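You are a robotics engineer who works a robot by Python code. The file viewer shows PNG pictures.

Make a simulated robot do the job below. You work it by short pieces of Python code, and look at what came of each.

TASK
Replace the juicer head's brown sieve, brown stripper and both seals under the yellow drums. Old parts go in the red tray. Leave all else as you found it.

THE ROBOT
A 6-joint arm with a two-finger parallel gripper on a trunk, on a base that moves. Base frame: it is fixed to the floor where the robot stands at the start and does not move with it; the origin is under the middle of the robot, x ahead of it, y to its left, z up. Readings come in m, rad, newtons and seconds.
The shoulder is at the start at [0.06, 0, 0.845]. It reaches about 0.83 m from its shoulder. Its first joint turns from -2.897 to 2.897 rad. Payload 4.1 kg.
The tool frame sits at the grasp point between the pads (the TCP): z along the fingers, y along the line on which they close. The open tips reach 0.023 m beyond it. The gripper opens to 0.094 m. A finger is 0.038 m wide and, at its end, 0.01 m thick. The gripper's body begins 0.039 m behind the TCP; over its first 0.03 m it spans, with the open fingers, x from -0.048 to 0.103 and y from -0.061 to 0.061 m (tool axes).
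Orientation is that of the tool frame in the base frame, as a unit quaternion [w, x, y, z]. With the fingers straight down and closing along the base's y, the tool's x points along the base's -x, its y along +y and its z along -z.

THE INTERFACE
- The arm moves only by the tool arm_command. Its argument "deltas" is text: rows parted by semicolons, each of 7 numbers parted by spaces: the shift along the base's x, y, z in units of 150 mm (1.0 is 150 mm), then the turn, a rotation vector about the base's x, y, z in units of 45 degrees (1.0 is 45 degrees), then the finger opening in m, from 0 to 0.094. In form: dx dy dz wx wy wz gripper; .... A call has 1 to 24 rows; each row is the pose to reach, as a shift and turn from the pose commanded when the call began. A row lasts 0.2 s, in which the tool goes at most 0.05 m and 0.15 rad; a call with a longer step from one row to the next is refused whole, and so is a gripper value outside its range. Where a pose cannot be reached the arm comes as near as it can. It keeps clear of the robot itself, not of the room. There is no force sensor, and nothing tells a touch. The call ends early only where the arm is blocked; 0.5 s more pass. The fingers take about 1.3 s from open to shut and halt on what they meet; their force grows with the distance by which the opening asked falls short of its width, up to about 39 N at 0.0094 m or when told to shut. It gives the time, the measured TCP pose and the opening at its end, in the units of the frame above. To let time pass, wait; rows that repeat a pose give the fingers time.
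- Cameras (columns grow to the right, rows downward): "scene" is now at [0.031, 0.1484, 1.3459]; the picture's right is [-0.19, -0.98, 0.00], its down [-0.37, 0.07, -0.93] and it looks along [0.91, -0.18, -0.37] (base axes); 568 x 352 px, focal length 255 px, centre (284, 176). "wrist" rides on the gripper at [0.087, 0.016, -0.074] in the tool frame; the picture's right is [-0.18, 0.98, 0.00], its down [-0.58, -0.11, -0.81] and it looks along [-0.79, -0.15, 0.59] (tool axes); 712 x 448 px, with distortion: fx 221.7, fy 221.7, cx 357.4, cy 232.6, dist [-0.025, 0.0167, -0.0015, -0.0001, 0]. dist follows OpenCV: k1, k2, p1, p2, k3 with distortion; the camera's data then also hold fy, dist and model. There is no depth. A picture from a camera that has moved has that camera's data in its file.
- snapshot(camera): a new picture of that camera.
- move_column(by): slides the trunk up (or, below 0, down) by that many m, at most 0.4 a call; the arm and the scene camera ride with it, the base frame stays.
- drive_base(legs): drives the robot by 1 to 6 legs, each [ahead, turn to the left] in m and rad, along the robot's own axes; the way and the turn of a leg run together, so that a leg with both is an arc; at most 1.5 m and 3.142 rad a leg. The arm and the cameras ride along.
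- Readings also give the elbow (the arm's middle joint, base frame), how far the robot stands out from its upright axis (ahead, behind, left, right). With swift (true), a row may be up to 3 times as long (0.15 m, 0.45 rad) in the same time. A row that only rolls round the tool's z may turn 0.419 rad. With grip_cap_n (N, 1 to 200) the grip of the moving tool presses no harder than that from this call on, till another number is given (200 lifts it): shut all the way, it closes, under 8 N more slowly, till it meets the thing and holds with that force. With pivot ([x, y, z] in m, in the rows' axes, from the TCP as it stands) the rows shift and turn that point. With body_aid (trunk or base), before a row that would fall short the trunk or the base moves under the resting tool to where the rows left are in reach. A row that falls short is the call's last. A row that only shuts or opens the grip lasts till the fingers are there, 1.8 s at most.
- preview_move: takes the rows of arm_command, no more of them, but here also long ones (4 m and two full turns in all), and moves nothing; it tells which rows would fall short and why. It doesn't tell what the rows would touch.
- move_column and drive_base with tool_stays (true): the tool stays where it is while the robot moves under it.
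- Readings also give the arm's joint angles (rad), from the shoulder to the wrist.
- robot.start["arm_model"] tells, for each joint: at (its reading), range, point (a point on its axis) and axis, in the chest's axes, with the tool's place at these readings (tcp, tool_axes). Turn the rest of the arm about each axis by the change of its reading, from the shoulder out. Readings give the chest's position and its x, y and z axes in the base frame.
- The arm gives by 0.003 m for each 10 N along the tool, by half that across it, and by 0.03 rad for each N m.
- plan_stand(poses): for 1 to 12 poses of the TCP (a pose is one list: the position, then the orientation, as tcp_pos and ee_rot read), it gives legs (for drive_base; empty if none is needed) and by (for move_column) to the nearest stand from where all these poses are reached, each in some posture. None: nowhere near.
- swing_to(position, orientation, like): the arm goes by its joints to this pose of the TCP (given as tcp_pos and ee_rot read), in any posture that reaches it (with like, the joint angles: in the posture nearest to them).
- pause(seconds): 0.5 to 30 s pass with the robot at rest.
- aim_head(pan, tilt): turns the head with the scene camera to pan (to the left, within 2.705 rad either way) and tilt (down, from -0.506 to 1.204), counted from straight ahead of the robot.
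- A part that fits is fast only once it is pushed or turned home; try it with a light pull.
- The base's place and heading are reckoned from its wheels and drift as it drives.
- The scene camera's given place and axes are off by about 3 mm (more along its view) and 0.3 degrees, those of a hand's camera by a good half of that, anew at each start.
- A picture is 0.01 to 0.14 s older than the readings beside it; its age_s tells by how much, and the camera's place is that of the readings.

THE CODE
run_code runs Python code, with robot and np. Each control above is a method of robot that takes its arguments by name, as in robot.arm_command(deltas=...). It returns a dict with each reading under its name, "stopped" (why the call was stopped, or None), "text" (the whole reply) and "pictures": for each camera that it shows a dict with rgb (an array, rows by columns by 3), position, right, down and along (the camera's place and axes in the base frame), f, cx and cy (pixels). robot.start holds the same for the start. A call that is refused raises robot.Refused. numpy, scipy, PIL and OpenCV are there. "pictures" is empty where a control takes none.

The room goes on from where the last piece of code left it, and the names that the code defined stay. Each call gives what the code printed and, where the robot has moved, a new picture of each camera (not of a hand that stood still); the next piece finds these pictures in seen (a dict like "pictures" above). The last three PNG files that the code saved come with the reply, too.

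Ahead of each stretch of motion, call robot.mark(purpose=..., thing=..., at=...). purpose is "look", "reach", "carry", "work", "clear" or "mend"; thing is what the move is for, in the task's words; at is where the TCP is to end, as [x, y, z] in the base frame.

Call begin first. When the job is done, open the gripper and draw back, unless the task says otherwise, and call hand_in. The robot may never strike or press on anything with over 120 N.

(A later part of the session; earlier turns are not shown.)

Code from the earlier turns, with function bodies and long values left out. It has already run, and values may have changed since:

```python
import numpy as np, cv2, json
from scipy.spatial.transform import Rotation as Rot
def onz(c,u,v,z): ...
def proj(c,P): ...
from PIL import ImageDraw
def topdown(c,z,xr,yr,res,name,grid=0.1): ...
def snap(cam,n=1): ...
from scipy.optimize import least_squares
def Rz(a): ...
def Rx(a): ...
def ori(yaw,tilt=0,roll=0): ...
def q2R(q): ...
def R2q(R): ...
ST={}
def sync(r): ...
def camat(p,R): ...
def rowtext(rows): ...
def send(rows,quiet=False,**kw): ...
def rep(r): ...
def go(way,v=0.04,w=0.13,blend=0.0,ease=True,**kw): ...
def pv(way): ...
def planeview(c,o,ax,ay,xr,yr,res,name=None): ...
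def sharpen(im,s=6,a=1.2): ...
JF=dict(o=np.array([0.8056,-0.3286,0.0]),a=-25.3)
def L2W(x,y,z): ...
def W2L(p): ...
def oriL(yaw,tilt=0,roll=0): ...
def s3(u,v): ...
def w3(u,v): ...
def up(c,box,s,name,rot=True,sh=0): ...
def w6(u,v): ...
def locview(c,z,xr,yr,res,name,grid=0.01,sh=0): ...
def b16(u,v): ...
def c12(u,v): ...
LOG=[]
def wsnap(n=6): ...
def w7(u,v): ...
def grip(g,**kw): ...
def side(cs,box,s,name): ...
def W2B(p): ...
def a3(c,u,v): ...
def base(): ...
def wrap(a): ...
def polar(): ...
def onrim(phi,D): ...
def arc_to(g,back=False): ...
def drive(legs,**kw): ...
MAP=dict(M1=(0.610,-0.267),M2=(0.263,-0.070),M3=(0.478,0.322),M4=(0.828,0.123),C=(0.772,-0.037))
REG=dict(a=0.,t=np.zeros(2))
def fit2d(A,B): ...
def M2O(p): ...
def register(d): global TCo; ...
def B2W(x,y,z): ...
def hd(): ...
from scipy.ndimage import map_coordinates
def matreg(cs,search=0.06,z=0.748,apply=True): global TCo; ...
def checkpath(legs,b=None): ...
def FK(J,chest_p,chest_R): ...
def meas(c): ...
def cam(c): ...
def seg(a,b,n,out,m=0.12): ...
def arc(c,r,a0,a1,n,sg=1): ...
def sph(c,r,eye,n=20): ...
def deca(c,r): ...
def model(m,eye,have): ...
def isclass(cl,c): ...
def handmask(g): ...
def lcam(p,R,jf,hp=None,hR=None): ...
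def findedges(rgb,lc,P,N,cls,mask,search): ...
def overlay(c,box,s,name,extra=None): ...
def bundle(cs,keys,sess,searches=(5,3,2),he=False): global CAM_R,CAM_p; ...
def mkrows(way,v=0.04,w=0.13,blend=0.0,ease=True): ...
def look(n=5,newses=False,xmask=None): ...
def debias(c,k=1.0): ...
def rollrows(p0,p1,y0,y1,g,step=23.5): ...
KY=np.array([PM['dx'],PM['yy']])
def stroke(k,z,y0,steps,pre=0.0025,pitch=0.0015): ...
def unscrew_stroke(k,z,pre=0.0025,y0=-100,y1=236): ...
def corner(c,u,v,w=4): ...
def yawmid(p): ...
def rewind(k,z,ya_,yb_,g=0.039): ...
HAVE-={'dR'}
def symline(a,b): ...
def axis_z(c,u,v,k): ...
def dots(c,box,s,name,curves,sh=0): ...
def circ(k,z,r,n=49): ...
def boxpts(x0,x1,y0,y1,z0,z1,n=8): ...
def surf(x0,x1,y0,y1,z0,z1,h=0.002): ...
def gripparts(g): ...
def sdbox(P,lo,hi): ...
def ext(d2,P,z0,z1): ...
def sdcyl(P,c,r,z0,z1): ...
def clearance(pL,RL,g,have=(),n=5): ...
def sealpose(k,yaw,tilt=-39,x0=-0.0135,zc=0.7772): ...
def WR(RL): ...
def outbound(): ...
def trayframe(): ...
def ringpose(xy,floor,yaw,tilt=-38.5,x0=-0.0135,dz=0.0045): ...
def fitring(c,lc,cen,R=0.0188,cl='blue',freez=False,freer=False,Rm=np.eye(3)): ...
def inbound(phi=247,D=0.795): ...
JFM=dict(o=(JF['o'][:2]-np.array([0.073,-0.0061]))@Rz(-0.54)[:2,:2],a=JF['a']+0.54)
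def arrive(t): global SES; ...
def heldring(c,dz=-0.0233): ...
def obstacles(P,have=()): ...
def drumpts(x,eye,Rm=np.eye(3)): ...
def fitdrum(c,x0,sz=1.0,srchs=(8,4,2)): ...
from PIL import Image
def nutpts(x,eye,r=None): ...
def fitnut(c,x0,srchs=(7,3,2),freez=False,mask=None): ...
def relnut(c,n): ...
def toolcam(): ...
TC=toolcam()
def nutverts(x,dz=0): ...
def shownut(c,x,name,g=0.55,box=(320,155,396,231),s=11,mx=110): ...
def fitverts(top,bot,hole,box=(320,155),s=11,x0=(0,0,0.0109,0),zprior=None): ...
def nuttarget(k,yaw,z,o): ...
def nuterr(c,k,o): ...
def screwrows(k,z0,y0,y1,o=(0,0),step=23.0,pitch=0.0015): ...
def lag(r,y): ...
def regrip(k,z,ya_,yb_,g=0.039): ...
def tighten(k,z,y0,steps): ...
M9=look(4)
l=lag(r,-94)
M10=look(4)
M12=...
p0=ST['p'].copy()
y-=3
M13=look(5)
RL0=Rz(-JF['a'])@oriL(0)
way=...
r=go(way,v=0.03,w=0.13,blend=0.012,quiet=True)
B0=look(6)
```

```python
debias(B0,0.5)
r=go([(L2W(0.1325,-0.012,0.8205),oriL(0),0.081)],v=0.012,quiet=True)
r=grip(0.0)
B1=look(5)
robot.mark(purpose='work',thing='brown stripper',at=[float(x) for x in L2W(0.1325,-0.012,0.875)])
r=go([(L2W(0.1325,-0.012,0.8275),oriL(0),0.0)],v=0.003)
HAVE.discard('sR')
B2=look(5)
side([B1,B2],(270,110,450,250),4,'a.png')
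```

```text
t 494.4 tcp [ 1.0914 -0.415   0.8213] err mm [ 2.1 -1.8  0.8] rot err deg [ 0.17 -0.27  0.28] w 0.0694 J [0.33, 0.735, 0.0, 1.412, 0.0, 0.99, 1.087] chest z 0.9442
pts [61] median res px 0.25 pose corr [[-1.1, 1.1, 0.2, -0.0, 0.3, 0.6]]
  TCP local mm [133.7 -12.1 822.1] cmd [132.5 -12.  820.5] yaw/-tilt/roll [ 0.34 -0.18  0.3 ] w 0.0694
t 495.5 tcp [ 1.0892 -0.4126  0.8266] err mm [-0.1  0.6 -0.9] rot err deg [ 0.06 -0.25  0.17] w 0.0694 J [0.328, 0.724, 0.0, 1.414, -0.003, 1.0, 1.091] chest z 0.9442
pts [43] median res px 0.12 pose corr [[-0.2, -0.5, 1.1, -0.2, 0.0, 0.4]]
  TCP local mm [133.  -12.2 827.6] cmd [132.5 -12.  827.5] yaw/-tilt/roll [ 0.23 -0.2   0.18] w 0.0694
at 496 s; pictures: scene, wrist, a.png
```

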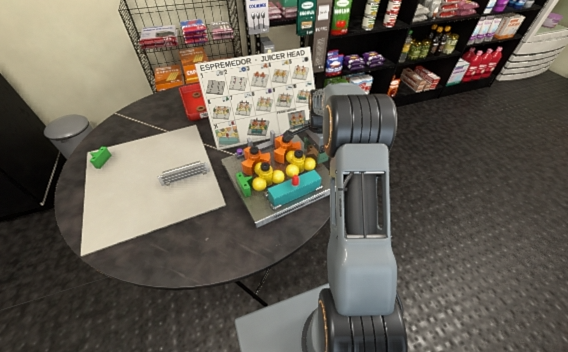

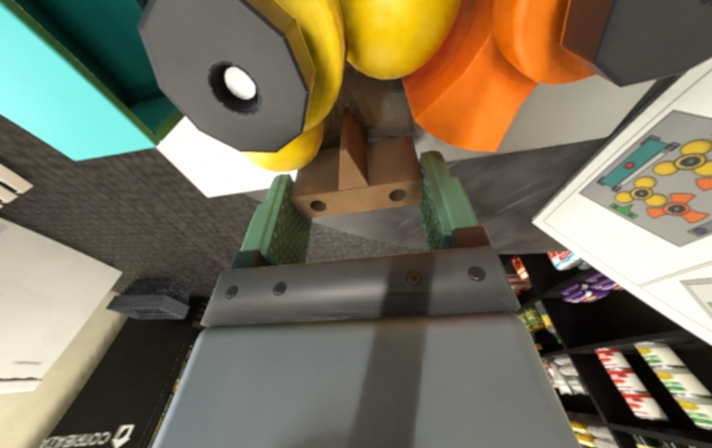

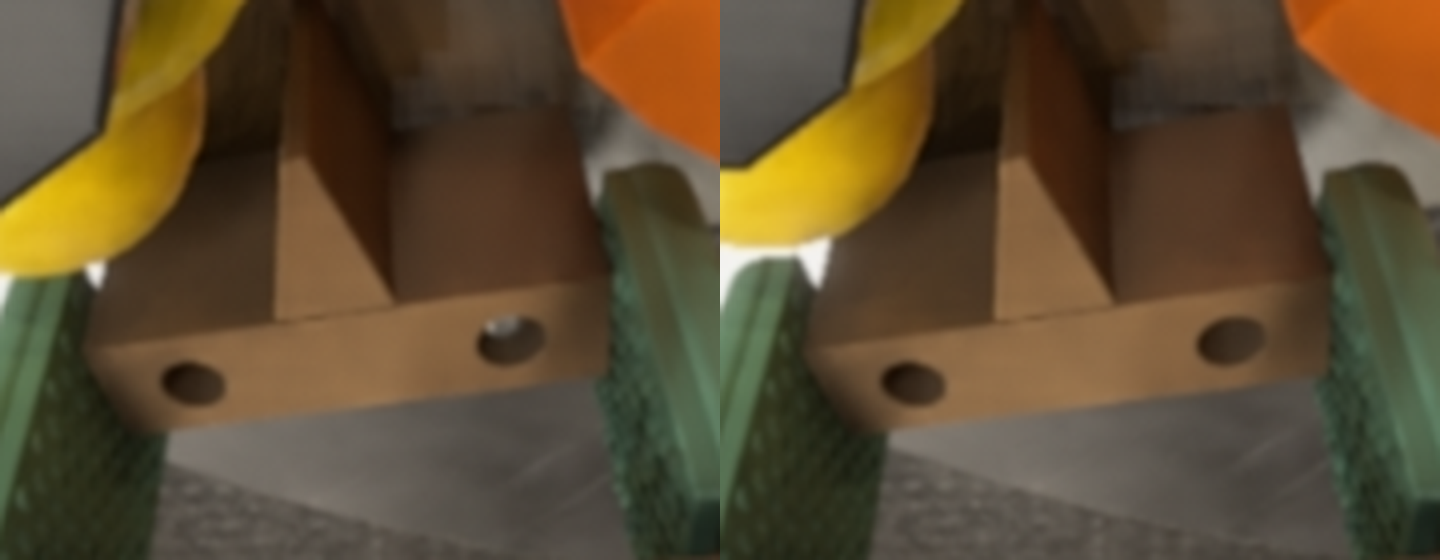

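```python
r=go([(L2W(0.1325,-0.012,0.866),oriL(0),0.0),(L2W(0.1325,-0.012,0.885),oriL(0),0.0)],v=0.009)
B3=look(6)
pins=[(0.1291,-0.012-0.02184),(0.1291,-0.012+0.02184)]
dots(B3,(290,70,430,220),6,'a.png',[(circ(p_,z,rr,17),c_) for p_ in pins for z,rr,c_ in ((0.773,0.004,(255,0,0)),(0.809,0.003,(255,0,255)))])
print(REG,polar())
```

```text
t 497.5 tcp [ 1.091  -0.4135  0.8845] err mm [ 1.7 -0.3 -0.5] rot err deg [ 0.17 -0.27  0.17] w 0.0694 J [0.328, 0.649, 0.0, 1.358, -0.002, 1.129, 1.089] chest z 0.9442
pts [55] median res px 0.22 pose corr [[-1.0, 0.7, 0.2, -0.1, 0.1, 0.6]]
  TCP local mm [133.1 -11.4 885. ] cmd [132.5 -12.  885. ] yaw/-tilt/roll [ 0.23 -0.16  0.23] w 0.0694
{'a': np.float64(-0.4136262928023638), 't': array([ 0.1758, -0.0104])} (np.float64(246.1851454799271), np.float64(0.7997238470564131), np.float64(55.920680804768345))
at 498 s; pictures: scene, wrist, a.png
```

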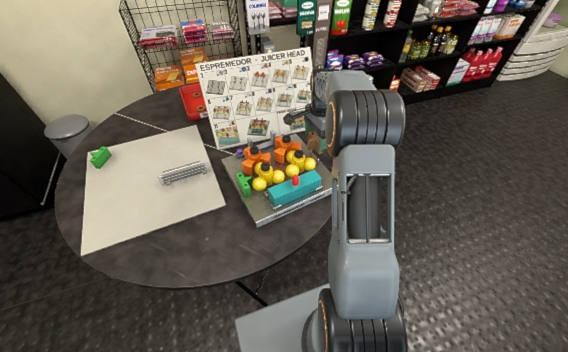

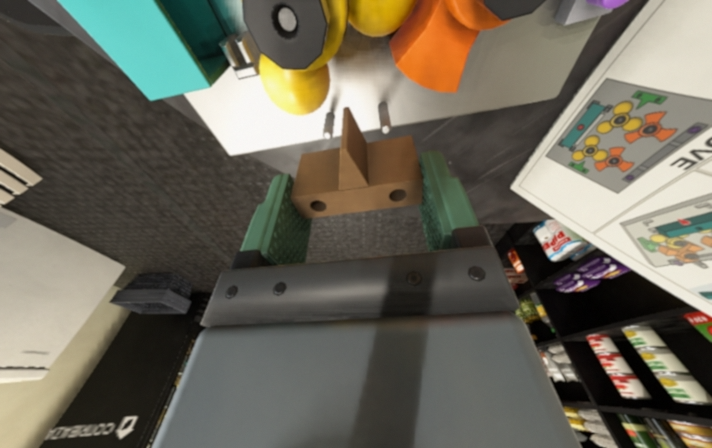

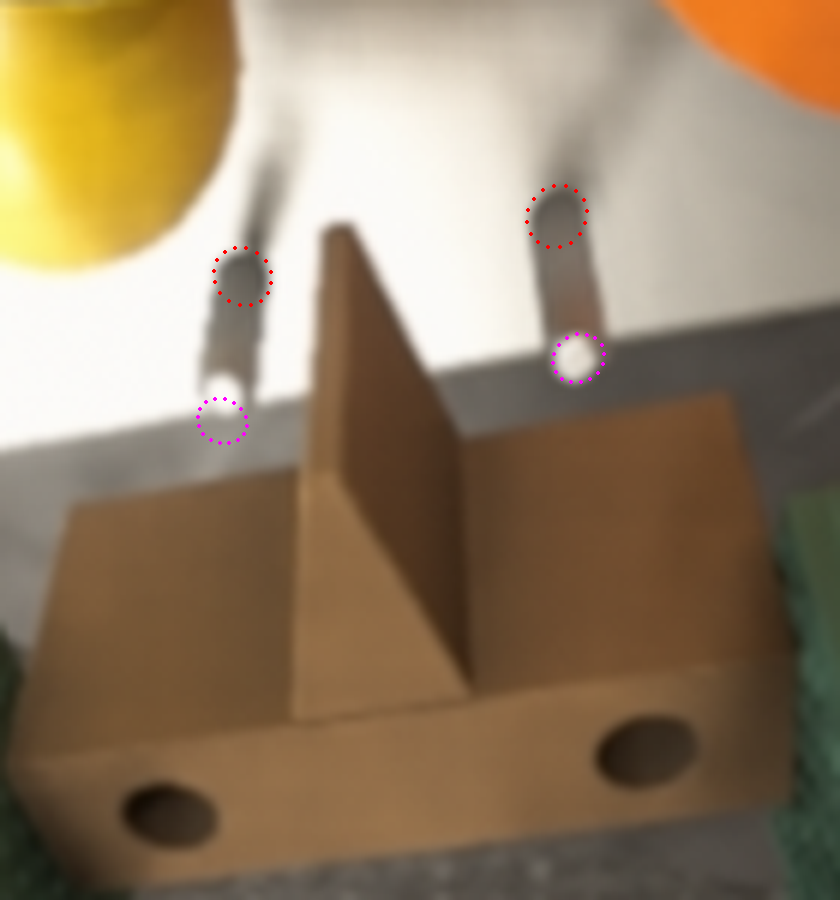

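```python
T_,tc,el,es,ya=trayframe()
robot.mark(purpose='carry',thing='brown stripper',at=[float(tc[0]),float(tc[1]),0.80])
r=go([(L2W(0.14,-0.03,0.93),oriL(0),0.0),(B2W(0.33,-0.35,0.99),oriL(0),0.0)],v=0.04,blend=0.02)
leg=outbound();print(leg)
```

```text
t 500.1 tcp [ 1.1006 -0.7091  0.9892] err mm [ 1.2 -1.7 -0.8] rot err deg [ 0.17 -0.27  0.17] w 0.0694 J [0.906, 0.246, 0.0, 1.644, 0.002, 1.246, 0.51] chest z 0.9442
end [ 0.6246 -0.7846] 161.2 rim gap 0.066 foot gap 0.055 other 1.038
t 504.9 tcp [ 0.4309 -0.3445  0.99  ] q [ 0.    -0.634  0.774  0.002] w 0.0694 base [0.6262, -0.7867, 2.79] J [0.906, 0.248, 0.0, 1.642, 0.002, 1.248, 0.51] chest z 0.9442 stopped None
polar [246.351   0.801 159.855]
end [0.1511 0.0225] 81.0 rim gap 0.14 foot gap 0.135 other 0.27
t 510.0 tcp [0.4945 0.3113 0.9908] q [ 0.002 -0.051  0.999  0.002] w 0.0694 base [0.1291, -0.0083, 1.516] J [0.906, 0.246, 0.0, 1.642, 0.002, 1.25, 0.511] chest z 0.9447 stopped None
polar [176.876   0.82   86.86 ]
matreg a -1.61 t [0.2246 0.0029] inliers 77 / 79 normals sv [6.3 6.1]
polar [176.867   0.867  86.86 ]
end [0.7711 0.6599] 5.4 rim gap 0.112 foot gap 0.144 other 0.168
[np.float64(1.009480248675694), np.float64(-1.4209493799919304)]
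at 511 s; pictures: scene, wrist
```

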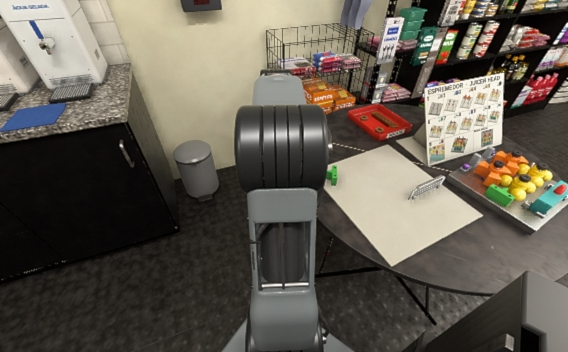

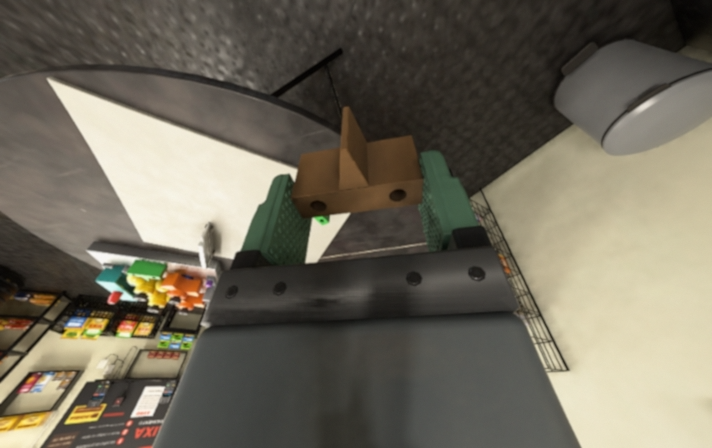

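```python
Smid=snap('scene',4);REGmid=dict(a=REG['a'],t=REG['t'].copy())
drive([leg])
S5=snap('scene',5);matreg([S5],z=0.746)
Image.fromarray(S5['rgb']).resize((1420,880),Image.LANCZOS).save('a.png')
T_,tc,el,es,ya=trayframe();print(T_,tc,el,es,ya)
```

```text
t 516.7 tcp [1.1344 0.3442 0.9911] q [0.002 0.606 0.796 0.   ] w 0.0694 base [0.7617, 0.6534, 0.116] J [0.906, 0.246, 0.0, 1.642, 0.002, 1.248, 0.51] chest z 0.9445 stopped None
polar [108.224   0.747   6.646]
matreg a 0.43 t [ 0.2356 -0.0207] inliers 67 / 84 normals sv [6.3 5.2]
polar [109.237   0.747   6.646]
[[1.0608 0.1535]
 [1.1785 0.357 ]
 [1.3462 0.2618]
 [1.2316 0.0593]] [1.2043 0.2079] [0.4966 0.868 ] [ 0.868  -0.4966] 60.2216625156502
at 517 s; pictures: scene, wrist, a.png
```

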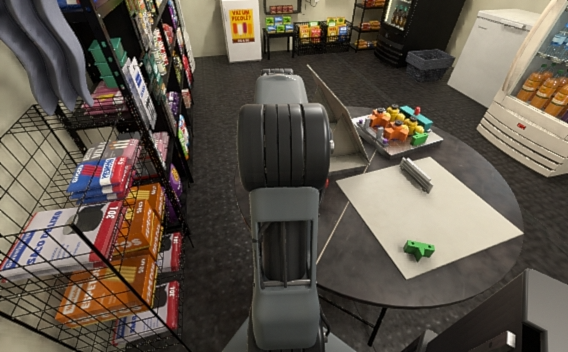

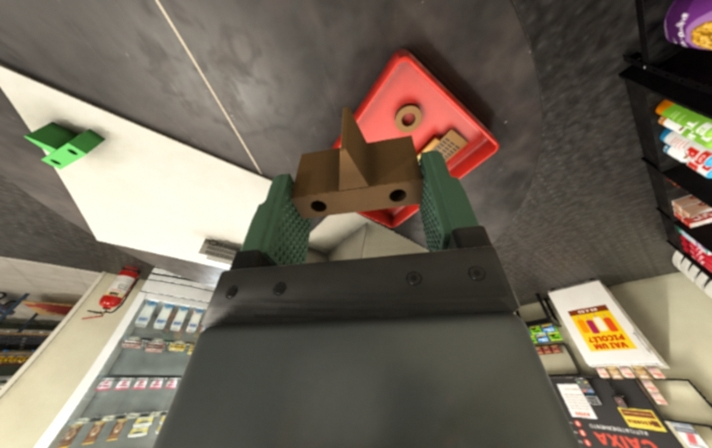

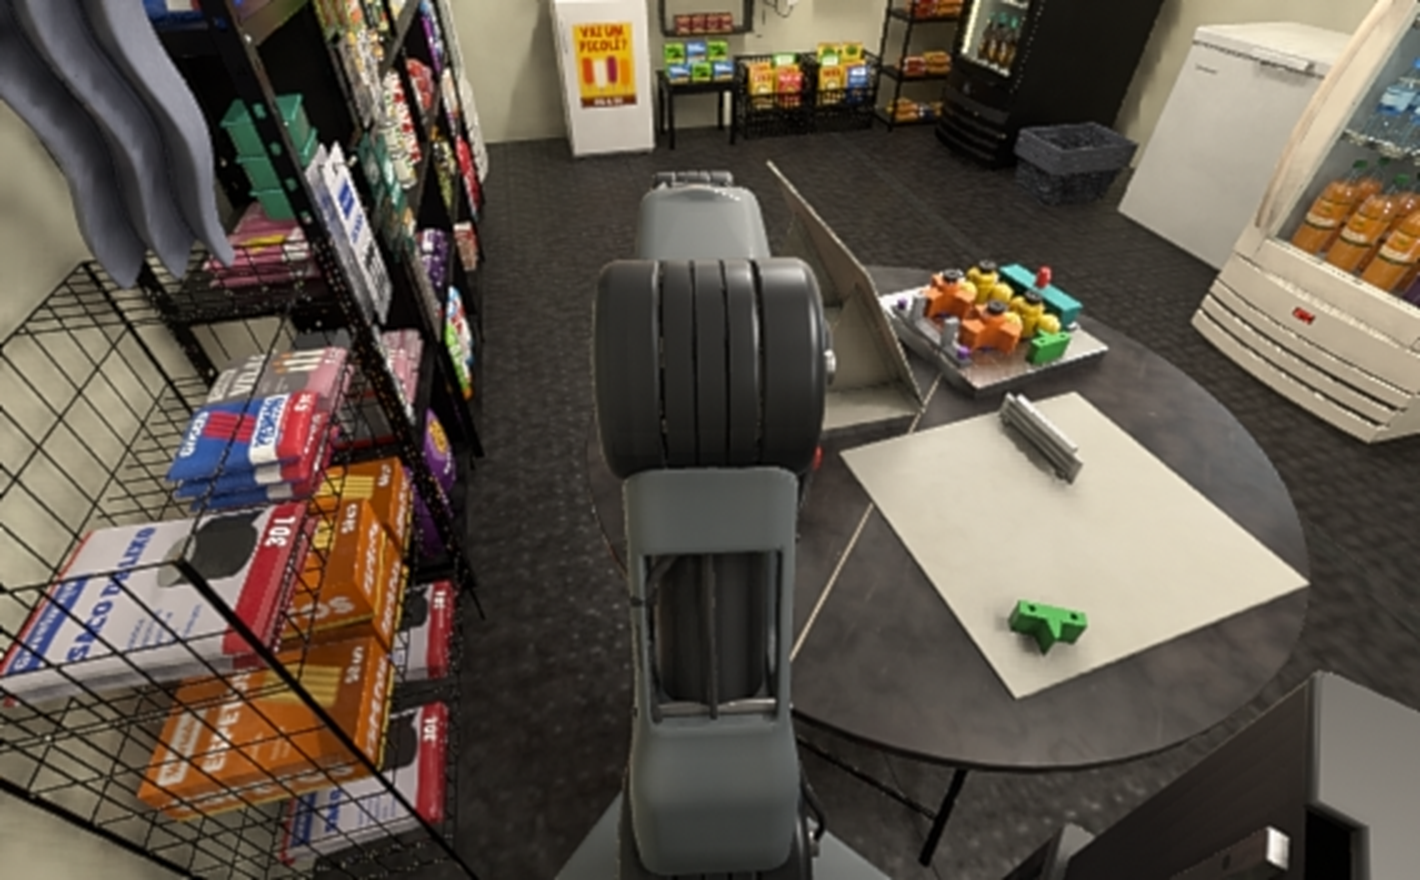

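```python
T0=wsnap(6)
def trayview(c,z,name,res=0.0004):
    im=planeview(c,np.array([*tc,z]),np.array([*el,0]),np.array([-es[0],-es[1],0]),(-0.15,0.15),(-0.12,0.12),res)
    im=Image.fromarray(im);d=ImageDraw.Draw(im)
    for a in np.arange(-0.14,0.15,0.02):
        for b in np.arange(-0.10,0.12,0.02):
            u=(a+0.15)/res;v=(b+0.12)/res;d.ellipse([u-1.5,v-1.5,u+1.5,v+1.5],fill=(0,255,255))
            if abs(a+0.14)<1e-6: d.text((2,v),'es %d'%round(b*1000),fill=(255,255,0))
        d.text(((a+0.15)/res,2),'%d'%round(a*1000),fill=(255,255,0))
    im.save(name)
trayview(cam(T0),0.748,'a.png');trayview(cam(T0),0.782,'b.png')
for i,c in list(enumerate(LOG))[-110:]:
    if abs(c['base'][1]-0.65)<0.15: print(i,c['pm'],c['base'],c['g'])
```

```text
75 [1.0137 0.3483 0.9934] [0.6256, 0.6344, 0.174] 0.0364
76 [1.0402 0.1872 0.7749] [0.6256, 0.6344, 0.174] 0.0484
77 [0.8237 0.0582 0.8118] [0.6256, 0.6344, 0.174] 0.0484
78 [0.8273 0.0564 0.7776] [0.6256, 0.6344, 0.174] 0.0462
79 [1.0125 0.3467 0.9893] [0.6256, 0.6344, 0.174] 0.0359
95 [1.1296 0.4623 0.9913] [0.6994, 0.6657, 0.301] 0.0363
96 [1.1549 0.2784 0.7755] [0.6994, 0.6657, 0.301] 0.047
152 [1.1344 0.3442 0.9911] [0.7617, 0.6534, 0.116] 0.0694
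at 517 s; pictures: a.png, b.png
```

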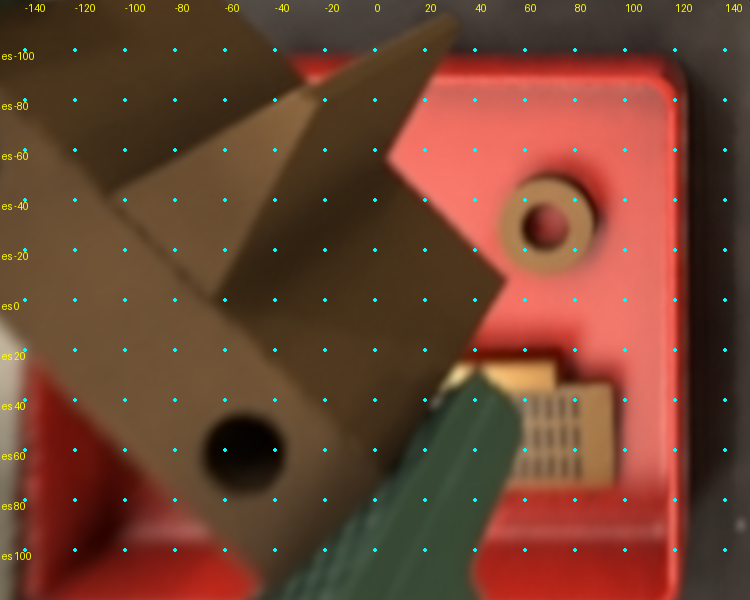

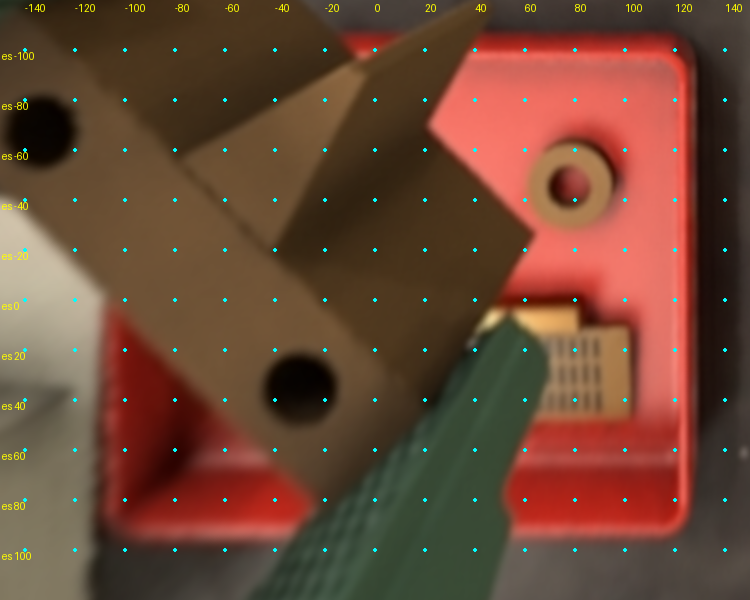

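```python
def TP(a,b,z): return np.array([*(tc+a*el+b*es),z])
yT=ya-180
robot.mark(purpose='carry',thing='brown stripper',at=[float(x) for x in TP(-0.002,-0.025,0.794)])
r=go([(TP(0.0,-0.03,0.91),ori(yT+8),0.0),(TP(-0.002,-0.025,0.845),ori(yT),0.0)],v=0.035,blend=0.02)
T1=wsnap(6);trayview(cam(T1),0.752,'a.png')
```

```text
t 519.0 tcp [1.1827 0.2182 0.8438] err mm [ 1.1 -0.4 -1.2] rot err deg [ 0.21 -0.14  0.19] w 0.0694 J [1.004, 0.803, 0.0, 1.22, 0.005, 1.121, 1.197] chest z 0.9445
at 519 s; pictures: scene, wrist, a.png
```

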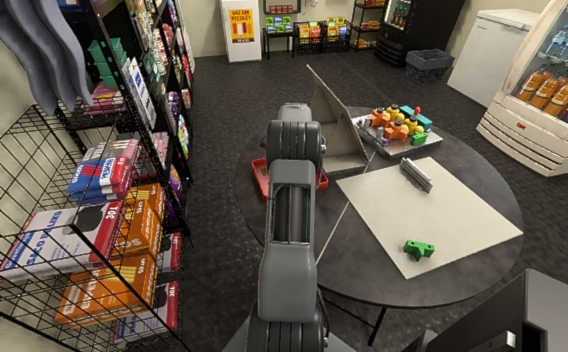

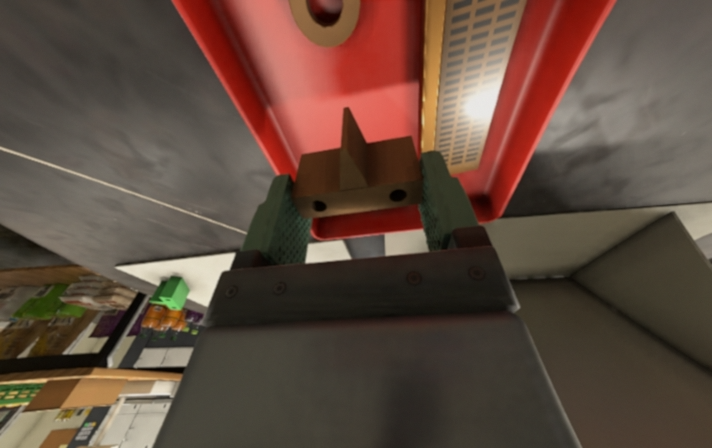

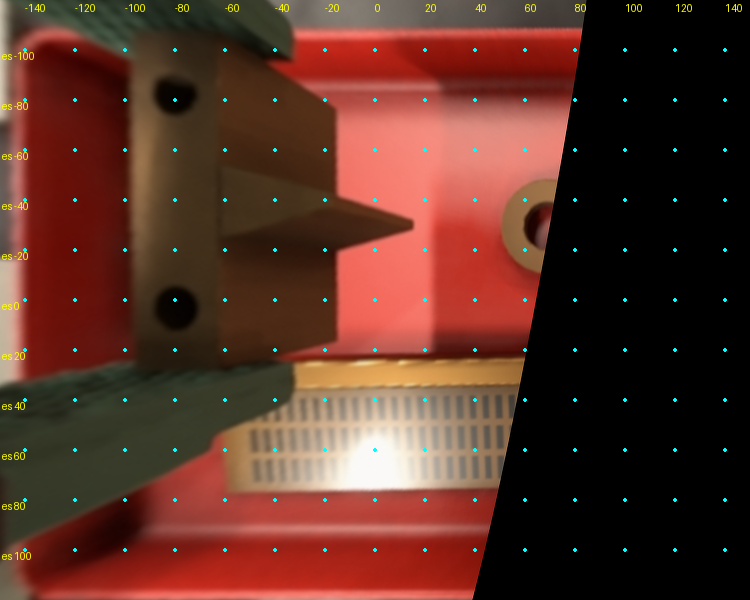

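```python
r=go([(TP(-0.001,-0.026,0.803),ori(yT),0.0),(TP(-0.001,-0.026,0.7945),ori(yT),0.0)],v=0.012)
T2=wsnap(4)
side([T1,T2],(250,60,470,260),3,'b.png')
g0=onz(S5,419,245,0.7856);print(g0)
topdown(S5,0.7856,(g0[0]-0.07,g0[0]+0.07),(g0[1]-0.07,g0[1]+0.07),0.0002,'a.png',grid=0.02)
print((g0[0]+0.07,g0[1]+0.07))
```

```text
t 520.7 tcp [1.1835 0.2197 0.7924] err mm [ 2.3 -0.2 -2.1] rot err deg [ 0.21 -0.14  0.29] w 0.0694 J [1.0, 0.874, 0.0, 1.255, 0.005, 1.016, 1.199] chest z 0.9446
[0.7224 0.2055 0.7856]
(np.float64(0.7924157976465218), np.float64(0.2754704704916467))
at 521 s; pictures: scene, wrist, b.png, a.png
```

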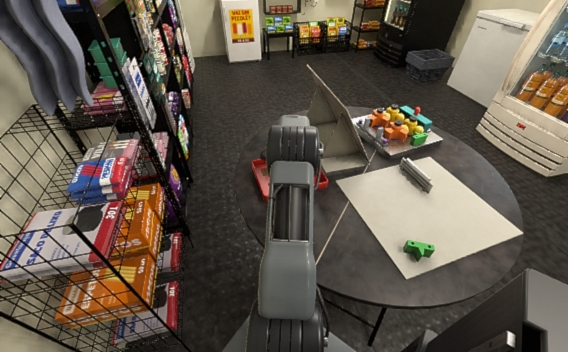

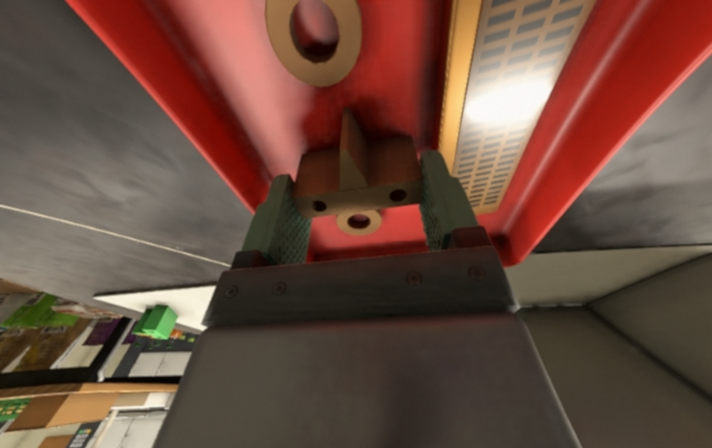

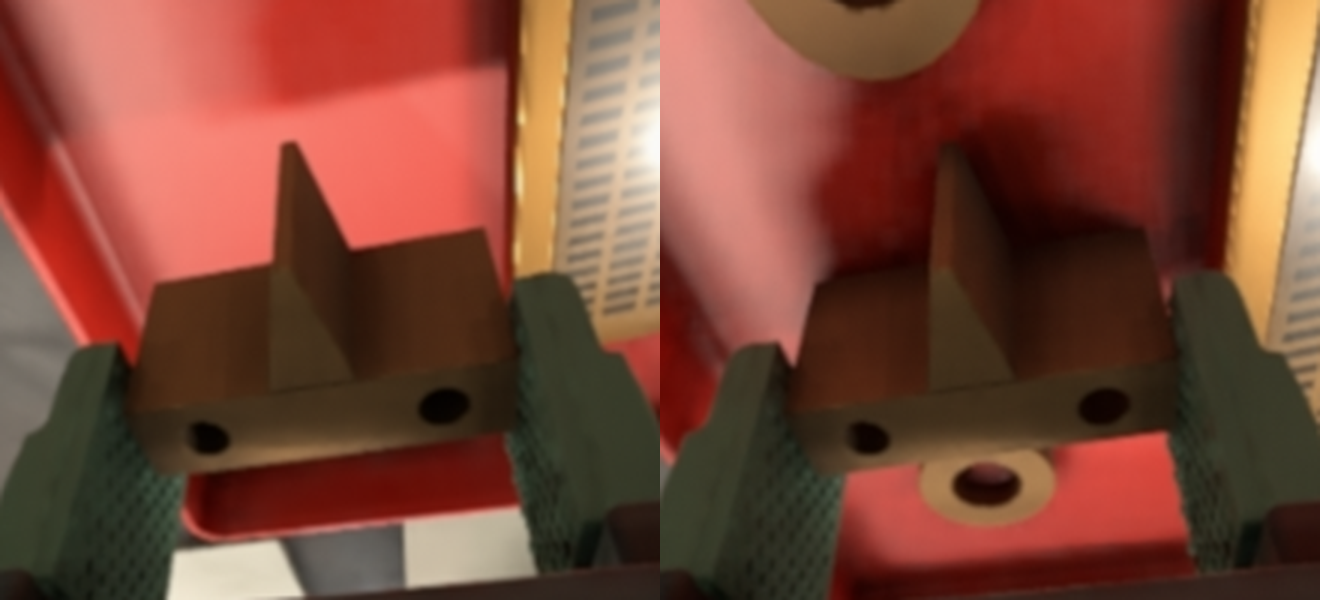

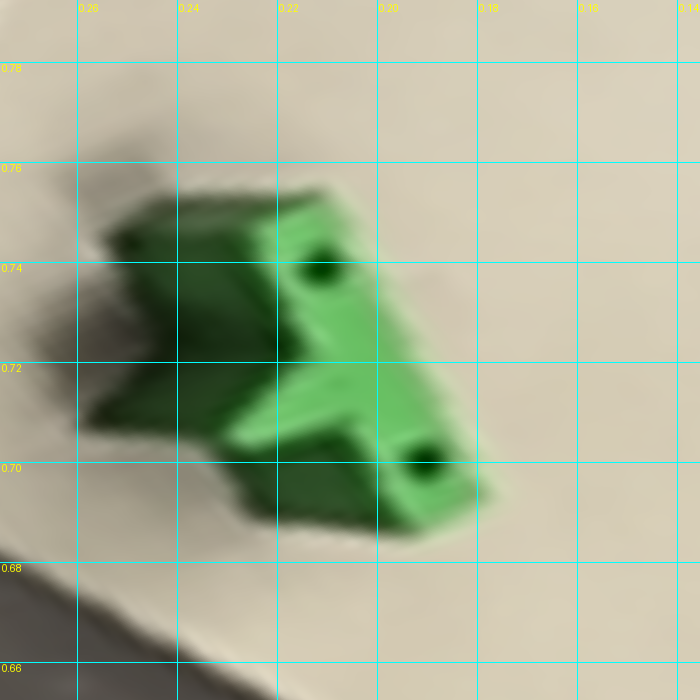

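```python
robot.mark(purpose='clear',thing='brown stripper',at=[float(x) for x in TP(-0.001,-0.026,0.86)])
r=send([(ST['p'],ST['R'],0.081)],quiet=True)
r=go([(TP(-0.001,-0.026,0.845),ori(yT),0.081)],v=0.025,quiet=True,ease=False)
T3=wsnap(3)
yG=-62.3;pG=np.array([0.7214,0.1973,0.7946])
robot.mark(purpose='reach',thing='new green stripper',at=[float(x) for x in pG])
r=go([(TP(-0.02,-0.07,0.875),ori(yT+6),0.083),(pG+[0.02,0,0.08],ori(yG),0.086),(pG+[0,0,0.036],ori(yG),0.086)],v=0.04,blend=0.02)
G0=wsnap(6)
Image.fromarray(T3['rgb']).save('b.png')
up(G0,(260,90,460,240),5,'a.png')
```

```text
t 526.2 tcp [0.7215 0.194  0.8311] err mm [ 0.1 -3.3  0.5] rot err deg [-0.06 -0.1  -0.06] w 0.0855 J [1.902, 0.539, 0.0, 1.719, 0.003, 0.881, -0.702] chest z 0.9445
at 526 s; pictures: scene, wrist, b.png, a.png
```

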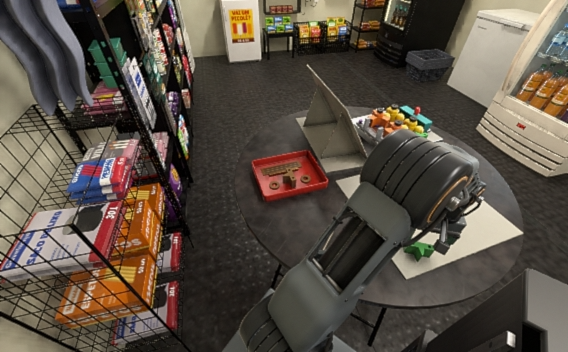

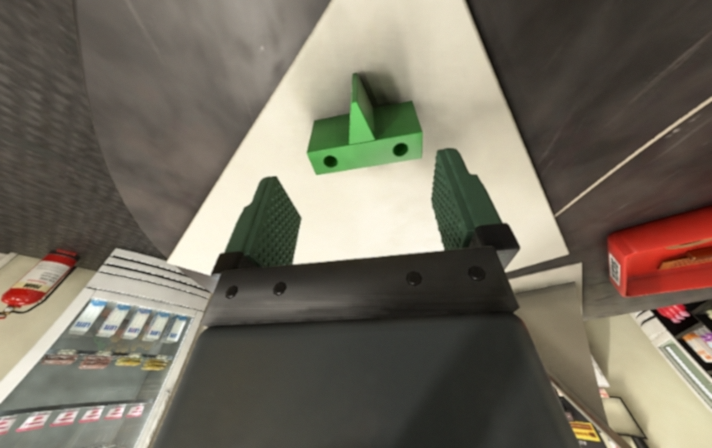

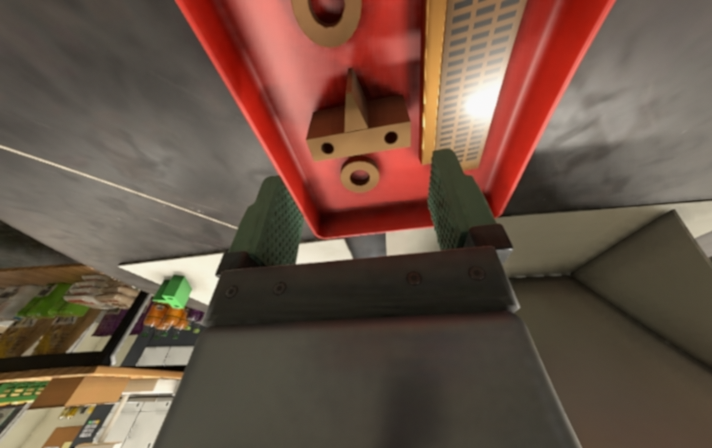

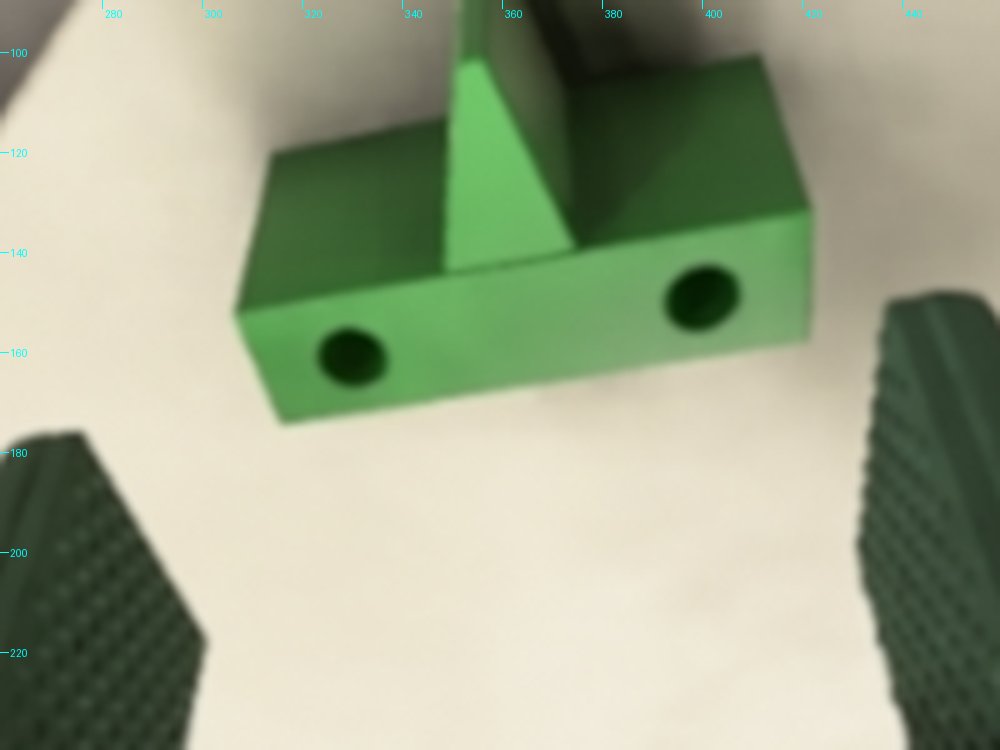

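```python
def segs_pts(segs,step=0.003,m=0.0015):
    P=[];T=[]
    for a,b in segs:
        a=np.array(a,float);b=np.array(b,float);L=np.linalg.norm(b-a);n=max(1,int((L-2*m)/step)+1)
        for t in (np.linspace(m,L-m,n) if n>1 else [L/2]): P.append(a+(b-a)*t/L);T.append((b-a)/L)
    return np.array(P),np.array(T)
def gedges(rgb,lc,P,T,search,thr=10,mask=None):
    uv=proj(lc,P);tn=proj(lc,P+T*1e-4)-uv;nn=np.c_[tn[:,1],-tn[:,0]];nn/=np.linalg.norm(nn,axis=1)[:,None]
    img=rgb.astype(float);ts=np.arange(-search-2,search+2.01,0.25);out=[];H,W=img.shape[:2]
    for i in range(len(P)):
        Q=uv[i]+ts[:,None]*nn[i]
        if Q.min()<1 or Q[:,0].max()>W-2 or Q[:,1].max()>H-2: continue
        if mask is not None and mask[Q[:,1].astype(int),Q[:,0].astype(int)].any(): continue
        tt=np.array([-nn[i,1],nn[i,0]])
        pr=np.mean([np.stack([map_coordinates(img[:,:,k],[Q[:,1]+w*tt[1],Q[:,0]+w*tt[0]],order=1) for k in range(3)],1) for w in (-0.7,0,0.7)],0)
        gr=np.linalg.norm(pr[6:]-pr[:-6],axis=1);tg=ts[3:-3];best=None
        for j in range(4,len(gr)-4):
            if gr[j]>=gr[j-1] and gr[j]>gr[j+1] and gr[j]>thr:
                sc=min(gr[j],50)*np.exp(-0.5*(tg[j]/(0.7*search))**2)
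                if best is None or sc>best[0]:
                    w=np.maximum(gr[j-4:j+5]-gr[j]*0.6,0);best=(sc,(w*tg[j-4:j+5]).sum()/w.sum())
        if best: out.append((i,uv[i]+best[1]*nn[i],nn[i]))
    return np.array([o[0] for o in out],int),np.array([o[1] for o in out]),np.array([o[2] for o in out])
hl,ht,hh=0.03463,0.00884,0.0396
def stripmodel(ends=True):
    S=[((-ht,-hl,0),(-ht,hl,0)),((ht,-hl,0),(ht,-0.009,0)),((ht,0.009,0),(ht,hl,0)),((ht,-hl,hh),(ht,-0.010,hh)),((ht,0.010,hh),(ht,hl,hh)),
       ((ht,-hl,0.018),(ht,-hl,hh)),((ht,hl,0.018),(ht,hl,hh)),((ht,-0.0078,0),(0.0316,-0.0015,0)),((ht,0.0078,0),(0.0316,0.0015,0)),((0.0316,-0.0015,0),(0.0316,-0.0015,hh)),((0.0316,0.0015,0),(0.0316,0.0015,hh))]
    if ends: S+=[((-ht,-hl,0),(ht,-hl,0)),((-ht,hl,0),(ht,hl,0))]
    P,T=segs_pts(S);a=np.radians(np.arange(0,360,22.5))
    for q in (-1,1):
        P=np.vstack([P,np.c_[0.0044*np.cos(a),q*0.02184+0.0044*np.sin(a),0*a]]);T=np.vstack([T,np.c_[-np.sin(a),np.cos(a),0*a]])
    return P,T
def fitbody(c,PT,p0,R0_,lc=None,prior=(0.02,0.02,0.02,0.3,0.3,0.02),srchs=(7,3,1.5),name=None,box=(270,60,450,240),thr=10,mask=None):
    lc=TC if lc is None else lc;P,T=PT;x=np.zeros(6);p0=np.array(p0,float)
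    def pose(x): return p0+x[:3]*1e-3,Rot.from_rotvec(np.radians(x[3:])).as_matrix()@R0_
    for srch in srchs:
        p,R=pose(x);idx,q,nn=gedges(c['rgb'],lc,P@R.T+p,T@R.T,srch,thr,mask)
        def f_(x):
            p,R=pose(x);return np.r_[((proj(lc,P[idx]@R.T+p)-q)*nn).sum(1),x*np.array(prior)]
        s=least_squares(f_,x,loss='cauchy',f_scale=0.2*srch+0.05);x=s.x
    p,R=pose(x);print('  body n',len(idx),'/',len(P),'res %.2f'%np.median(np.abs(s.fun[:-6])),'p mm',np.round(p*1000,2),'rot',np.round(np.degrees(Rot.from_matrix(R).as_rotvec()),2))
    if name:
        d=dict(lc);d['rgb']=c['rgb'];dots(d,box,5,name,[(P@R.T+p,(255,0,255))])
    return p,R
SM=stripmodel();SMh=stripmodel(False)
for c in (B1,B3,T0): ob=fitbody(c,SMh,(0.0046,0,0.0095),np.eye(3),name='b.png')
gp,gR=fitbody(G0,SM,(0.008,0.003,0.0455),np.eye(3),name='a.png',srchs=(10,5,3,1.5))
print(B1['L'],B1['E'])
```

```text
body n 103 / 141 res 0.13 p mm [ 4.61 -0.05  9.38] rot [-0.08 -0.5  -0.19]
  body n 135 / 141 res 0.12 p mm [ 4.58 -0.03  9.39] rot [-0.05 -0.45 -0.13]
  body n 130 / 141 res 0.23 p mm [ 4.18 -0.12  9.61] rot [ 0.09 -0.09 -0.28]
  body n 144 / 151 res 0.16 p mm [ 7.87  5.22 44.17] rot [-0.32  0.05 -0.72]
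[ 0.1337 -0.0121  0.8221] [ 0.3419 -0.1794  0.2974]
at 526 s; pictures: b.png, a.png
```

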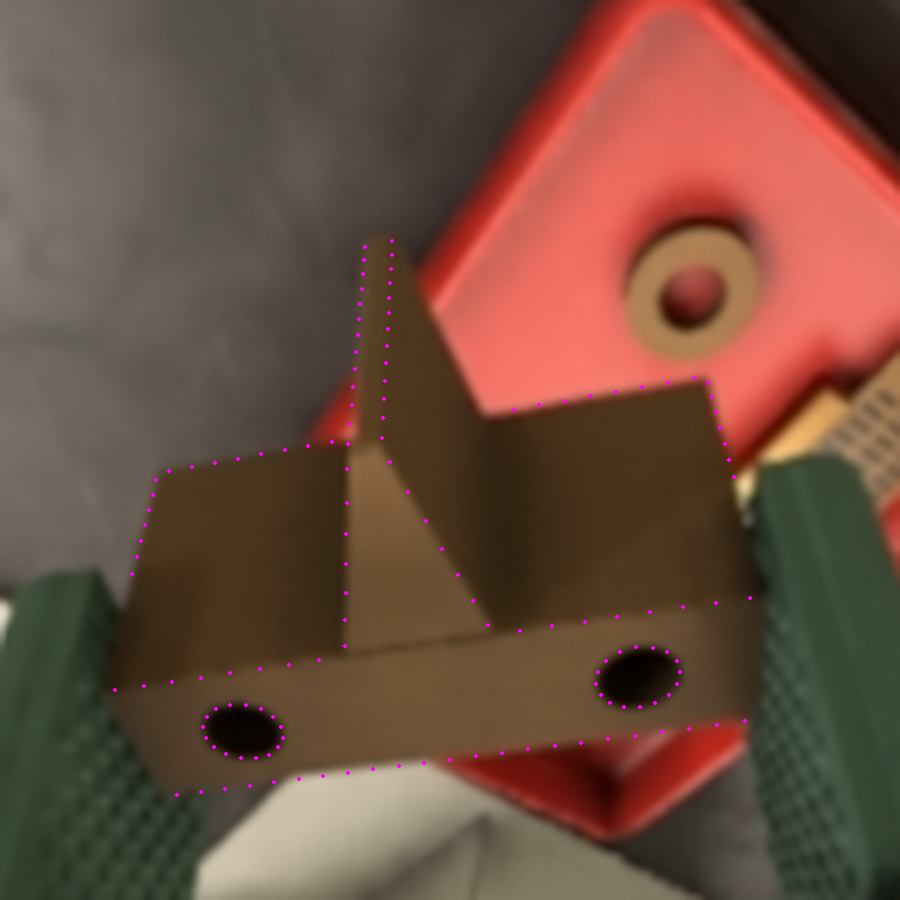

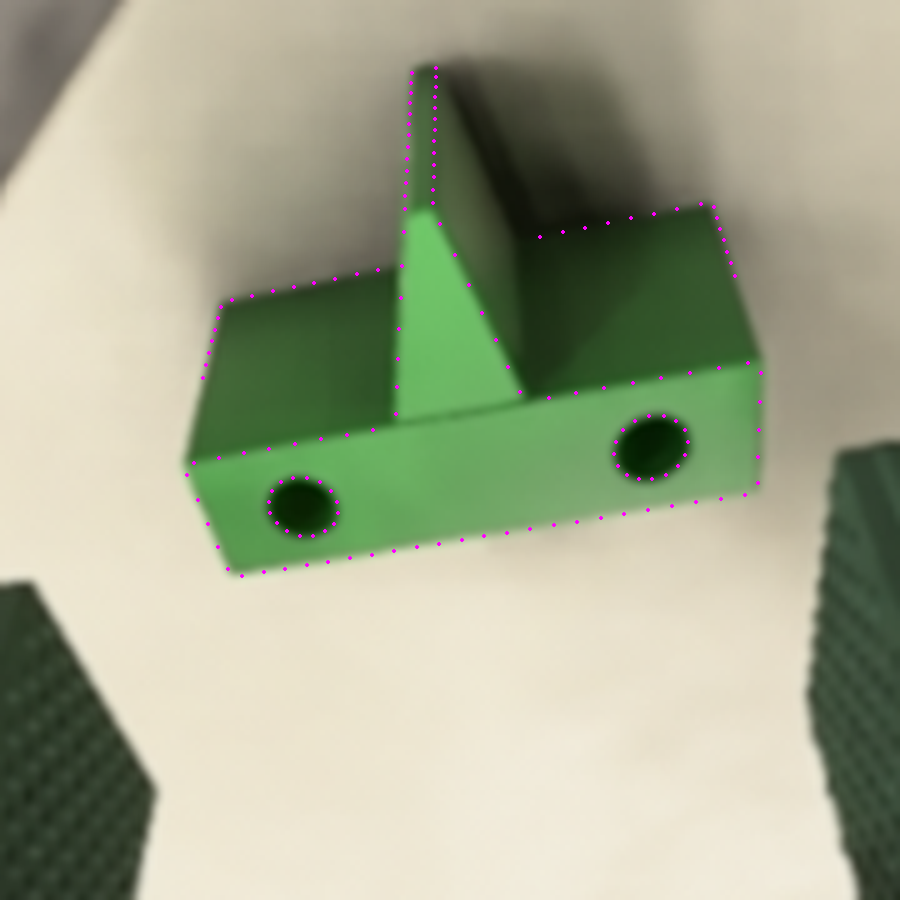

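```python
p,R=meas(G0);tg=p+R@np.array([0.0036,0.0052,0.0353]);print(tg,p,ST['p'])
ST['p']=ST['p']+0.5*(p-ST['p'])
yG2=yG+0.55
r=go([(tg+[0,0,0.022],ori(yG2),0.083),(tg,ori(yG2),0.080)],v=0.012,quiet=True)
r=grip(0.0)
G1=wsnap(6)
gp,gR=fitbody(G1,SMh,(0.0046,0,0.0095),np.eye(3),name='a.png')
```

```text
[0.7246 0.1995 0.7961] [0.7216 0.194  0.8314] [0.7214 0.1973 0.8306]
t 529.6 tcp [0.7252 0.2005 0.7951] err mm [ 0.6  1.  -1. ] rot err deg [-0.12 -0.2  -0.  ] w 0.0691 J [1.897, 0.59, 0.0, 1.763, 0.003, 0.785, -0.705] chest z 0.9445
  body n 128 / 141 res 0.16 p mm [ 3.99 -0.13  8.06] rot [-0.34  0.08 -0.08]
at 530 s; pictures: scene, wrist, a.png
```

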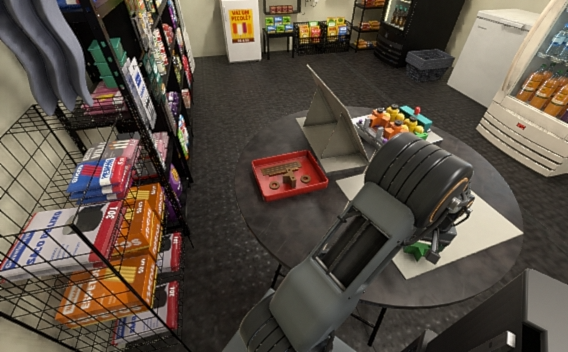

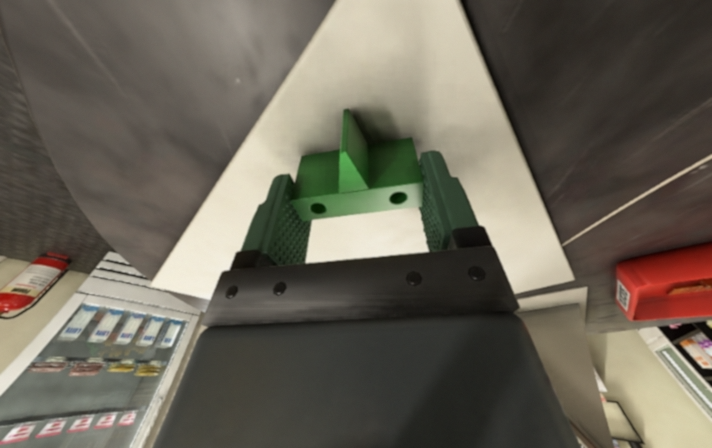

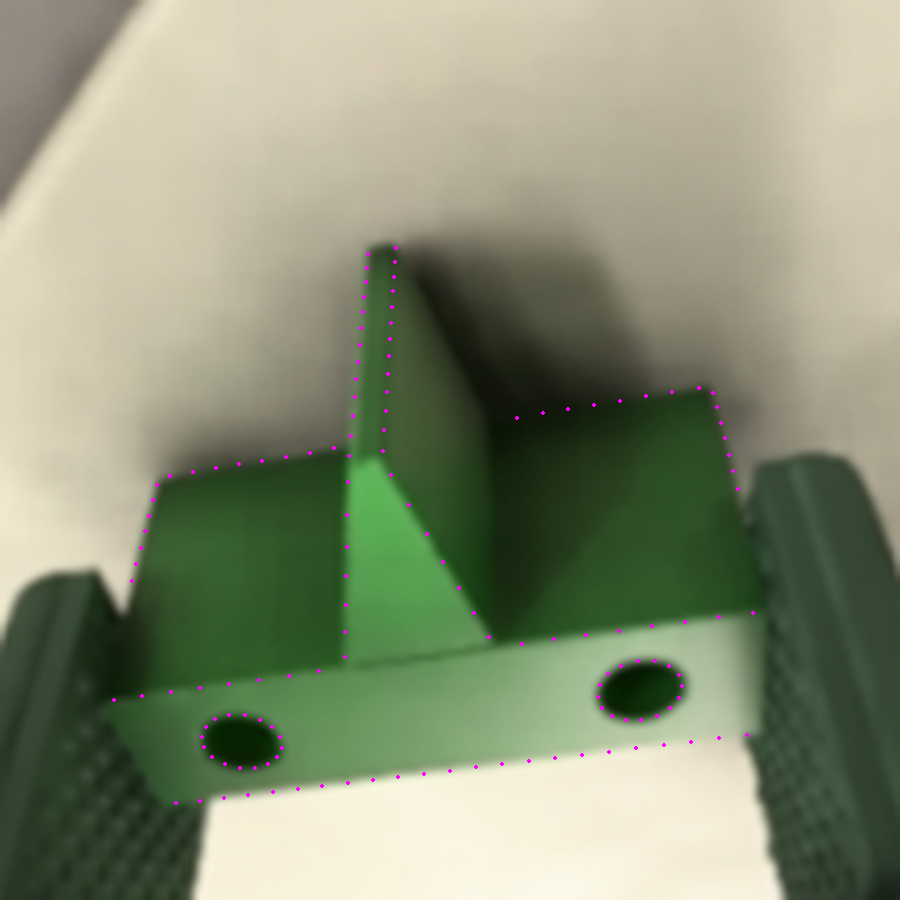

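```python
am=robot.start['arm_model'];print(am)
print(JFM)
for p_ in [(-0.2475,0.146),(-0.3135,0.149),(0.133,-0.012),(0.033,-0.076)]:
    w=(Rz(JFM['a'])[:2,:2]@np.array(p_))+JFM['o'][:2]
    for phi,D,h in ((246,0.80,56),(246,0.785,58),(241,0.785,58),(238,0.785,56)):
        b=MAP['C']+D*np.array([np.cos(np.radians(phi)),np.sin(np.radians(phi))]);sh=b+0.06*np.array([np.cos(np.radians(h)),np.sin(np.radians(h))])
        print(p_,phi,D,h,round(np.linalg.norm(w-sh),3))
print(MAP)
```

```text
{'at': [1.29643, 0.1316, 0.0, 1.35944, -0.00017, 1.65038, -1.29643], 'range': [[-2.86234, 2.86234], [-1.46608, 2.05949], [0.0, 0.0], [0.03491, 2.56563], [-2.86234, 2.86234], [-2.00713, 2.00713], [-3.00197, 3.00197]], 'point': [[0.06, 0.0, -0.1608], [0.06, 0.0, 0.0001], [0.0634, -0.0118, 0.0929], [0.0809, -0.074, 0.3048], [0.1092, -0.1747, 0.3495], [0.1711, -0.3944, 0.3677], [0.171, -0.3944, 0.2977]], 'axis': [[0.0, 0.0, -1.0], [0.9626, 0.2709, 0.0], [0.0, 0.0, 0.0], [0.9626, 0.2709, 0.0], [0.27, -0.9596, 0.0796], [0.9626, 0.2709, -0.0001], [-0.0001, 0.0, -1.0]], 'slides': [False, False, False, False, False, False, False], 'tcp': [0.171, -0.3945, 0.1907], 'tool_axes': [[-1.0, 0.0, 0.0001], [0.0, 1.0, 0.0], [-0.0001, 0.0, -1.0]]}
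{'o': array([ 0.8028, -0.3295]), 'a': np.float64(-25.236904734163193)}
(-0.2475, 0.146) 246 0.8 56 0.647
(-0.2475, 0.146) 246 0.785 58 0.631
(-0.2475, 0.146) 241 0.785 58 0.62
(-0.2475, 0.146) 238 0.785 56 0.615
(-0.3135, 0.149) 246 0.8 56 0.665
(-0.3135, 0.149) 246 0.785 58 0.65
(-0.3135, 0.149) 241 0.785 58 0.632
(-0.3135, 0.149) 238 0.785 56 0.623
(0.133, -0.012) 246 0.8 56 0.543
(0.133, -0.012) 246 0.785 58 0.531
(0.133, -0.012) 241 0.785 58 0.566
(0.133, -0.012) 238 0.785 56 0.587
(0.033, -0.076) 246 0.8 56 0.443
(0.033, -0.076) 246 0.785 58 0.429
(0.033, -0.076) 241 0.785 58 0.458
(0.033, -0.076) 238 0.785 56 0.476
{'M1': (0.61, -0.267), 'M2': (0.263, -0.07), 'M3': (0.478, 0.322), 'M4': (0.828, 0.123), 'C': (0.772, -0.037), 'TRAY': array([[0.8265, 0.168 ],
       [0.9457, 0.3706],
       [1.1127, 0.2742],
       [0.9966, 0.0725]]), 'FEET': array([[ 0.586, -0.4  ],
       [ 0.445,  0.222],
       [ 0.958,  0.326],
       [ 1.099, -0.296]]), 'OBST': array([[ 0.21,  1.13],
       [ 0.5 ,  1.12],
       [ 1.03,  0.8 ],
       [-0.56,  0.16]])}
at 530 s; pictures: none, as the robot has not moved
```

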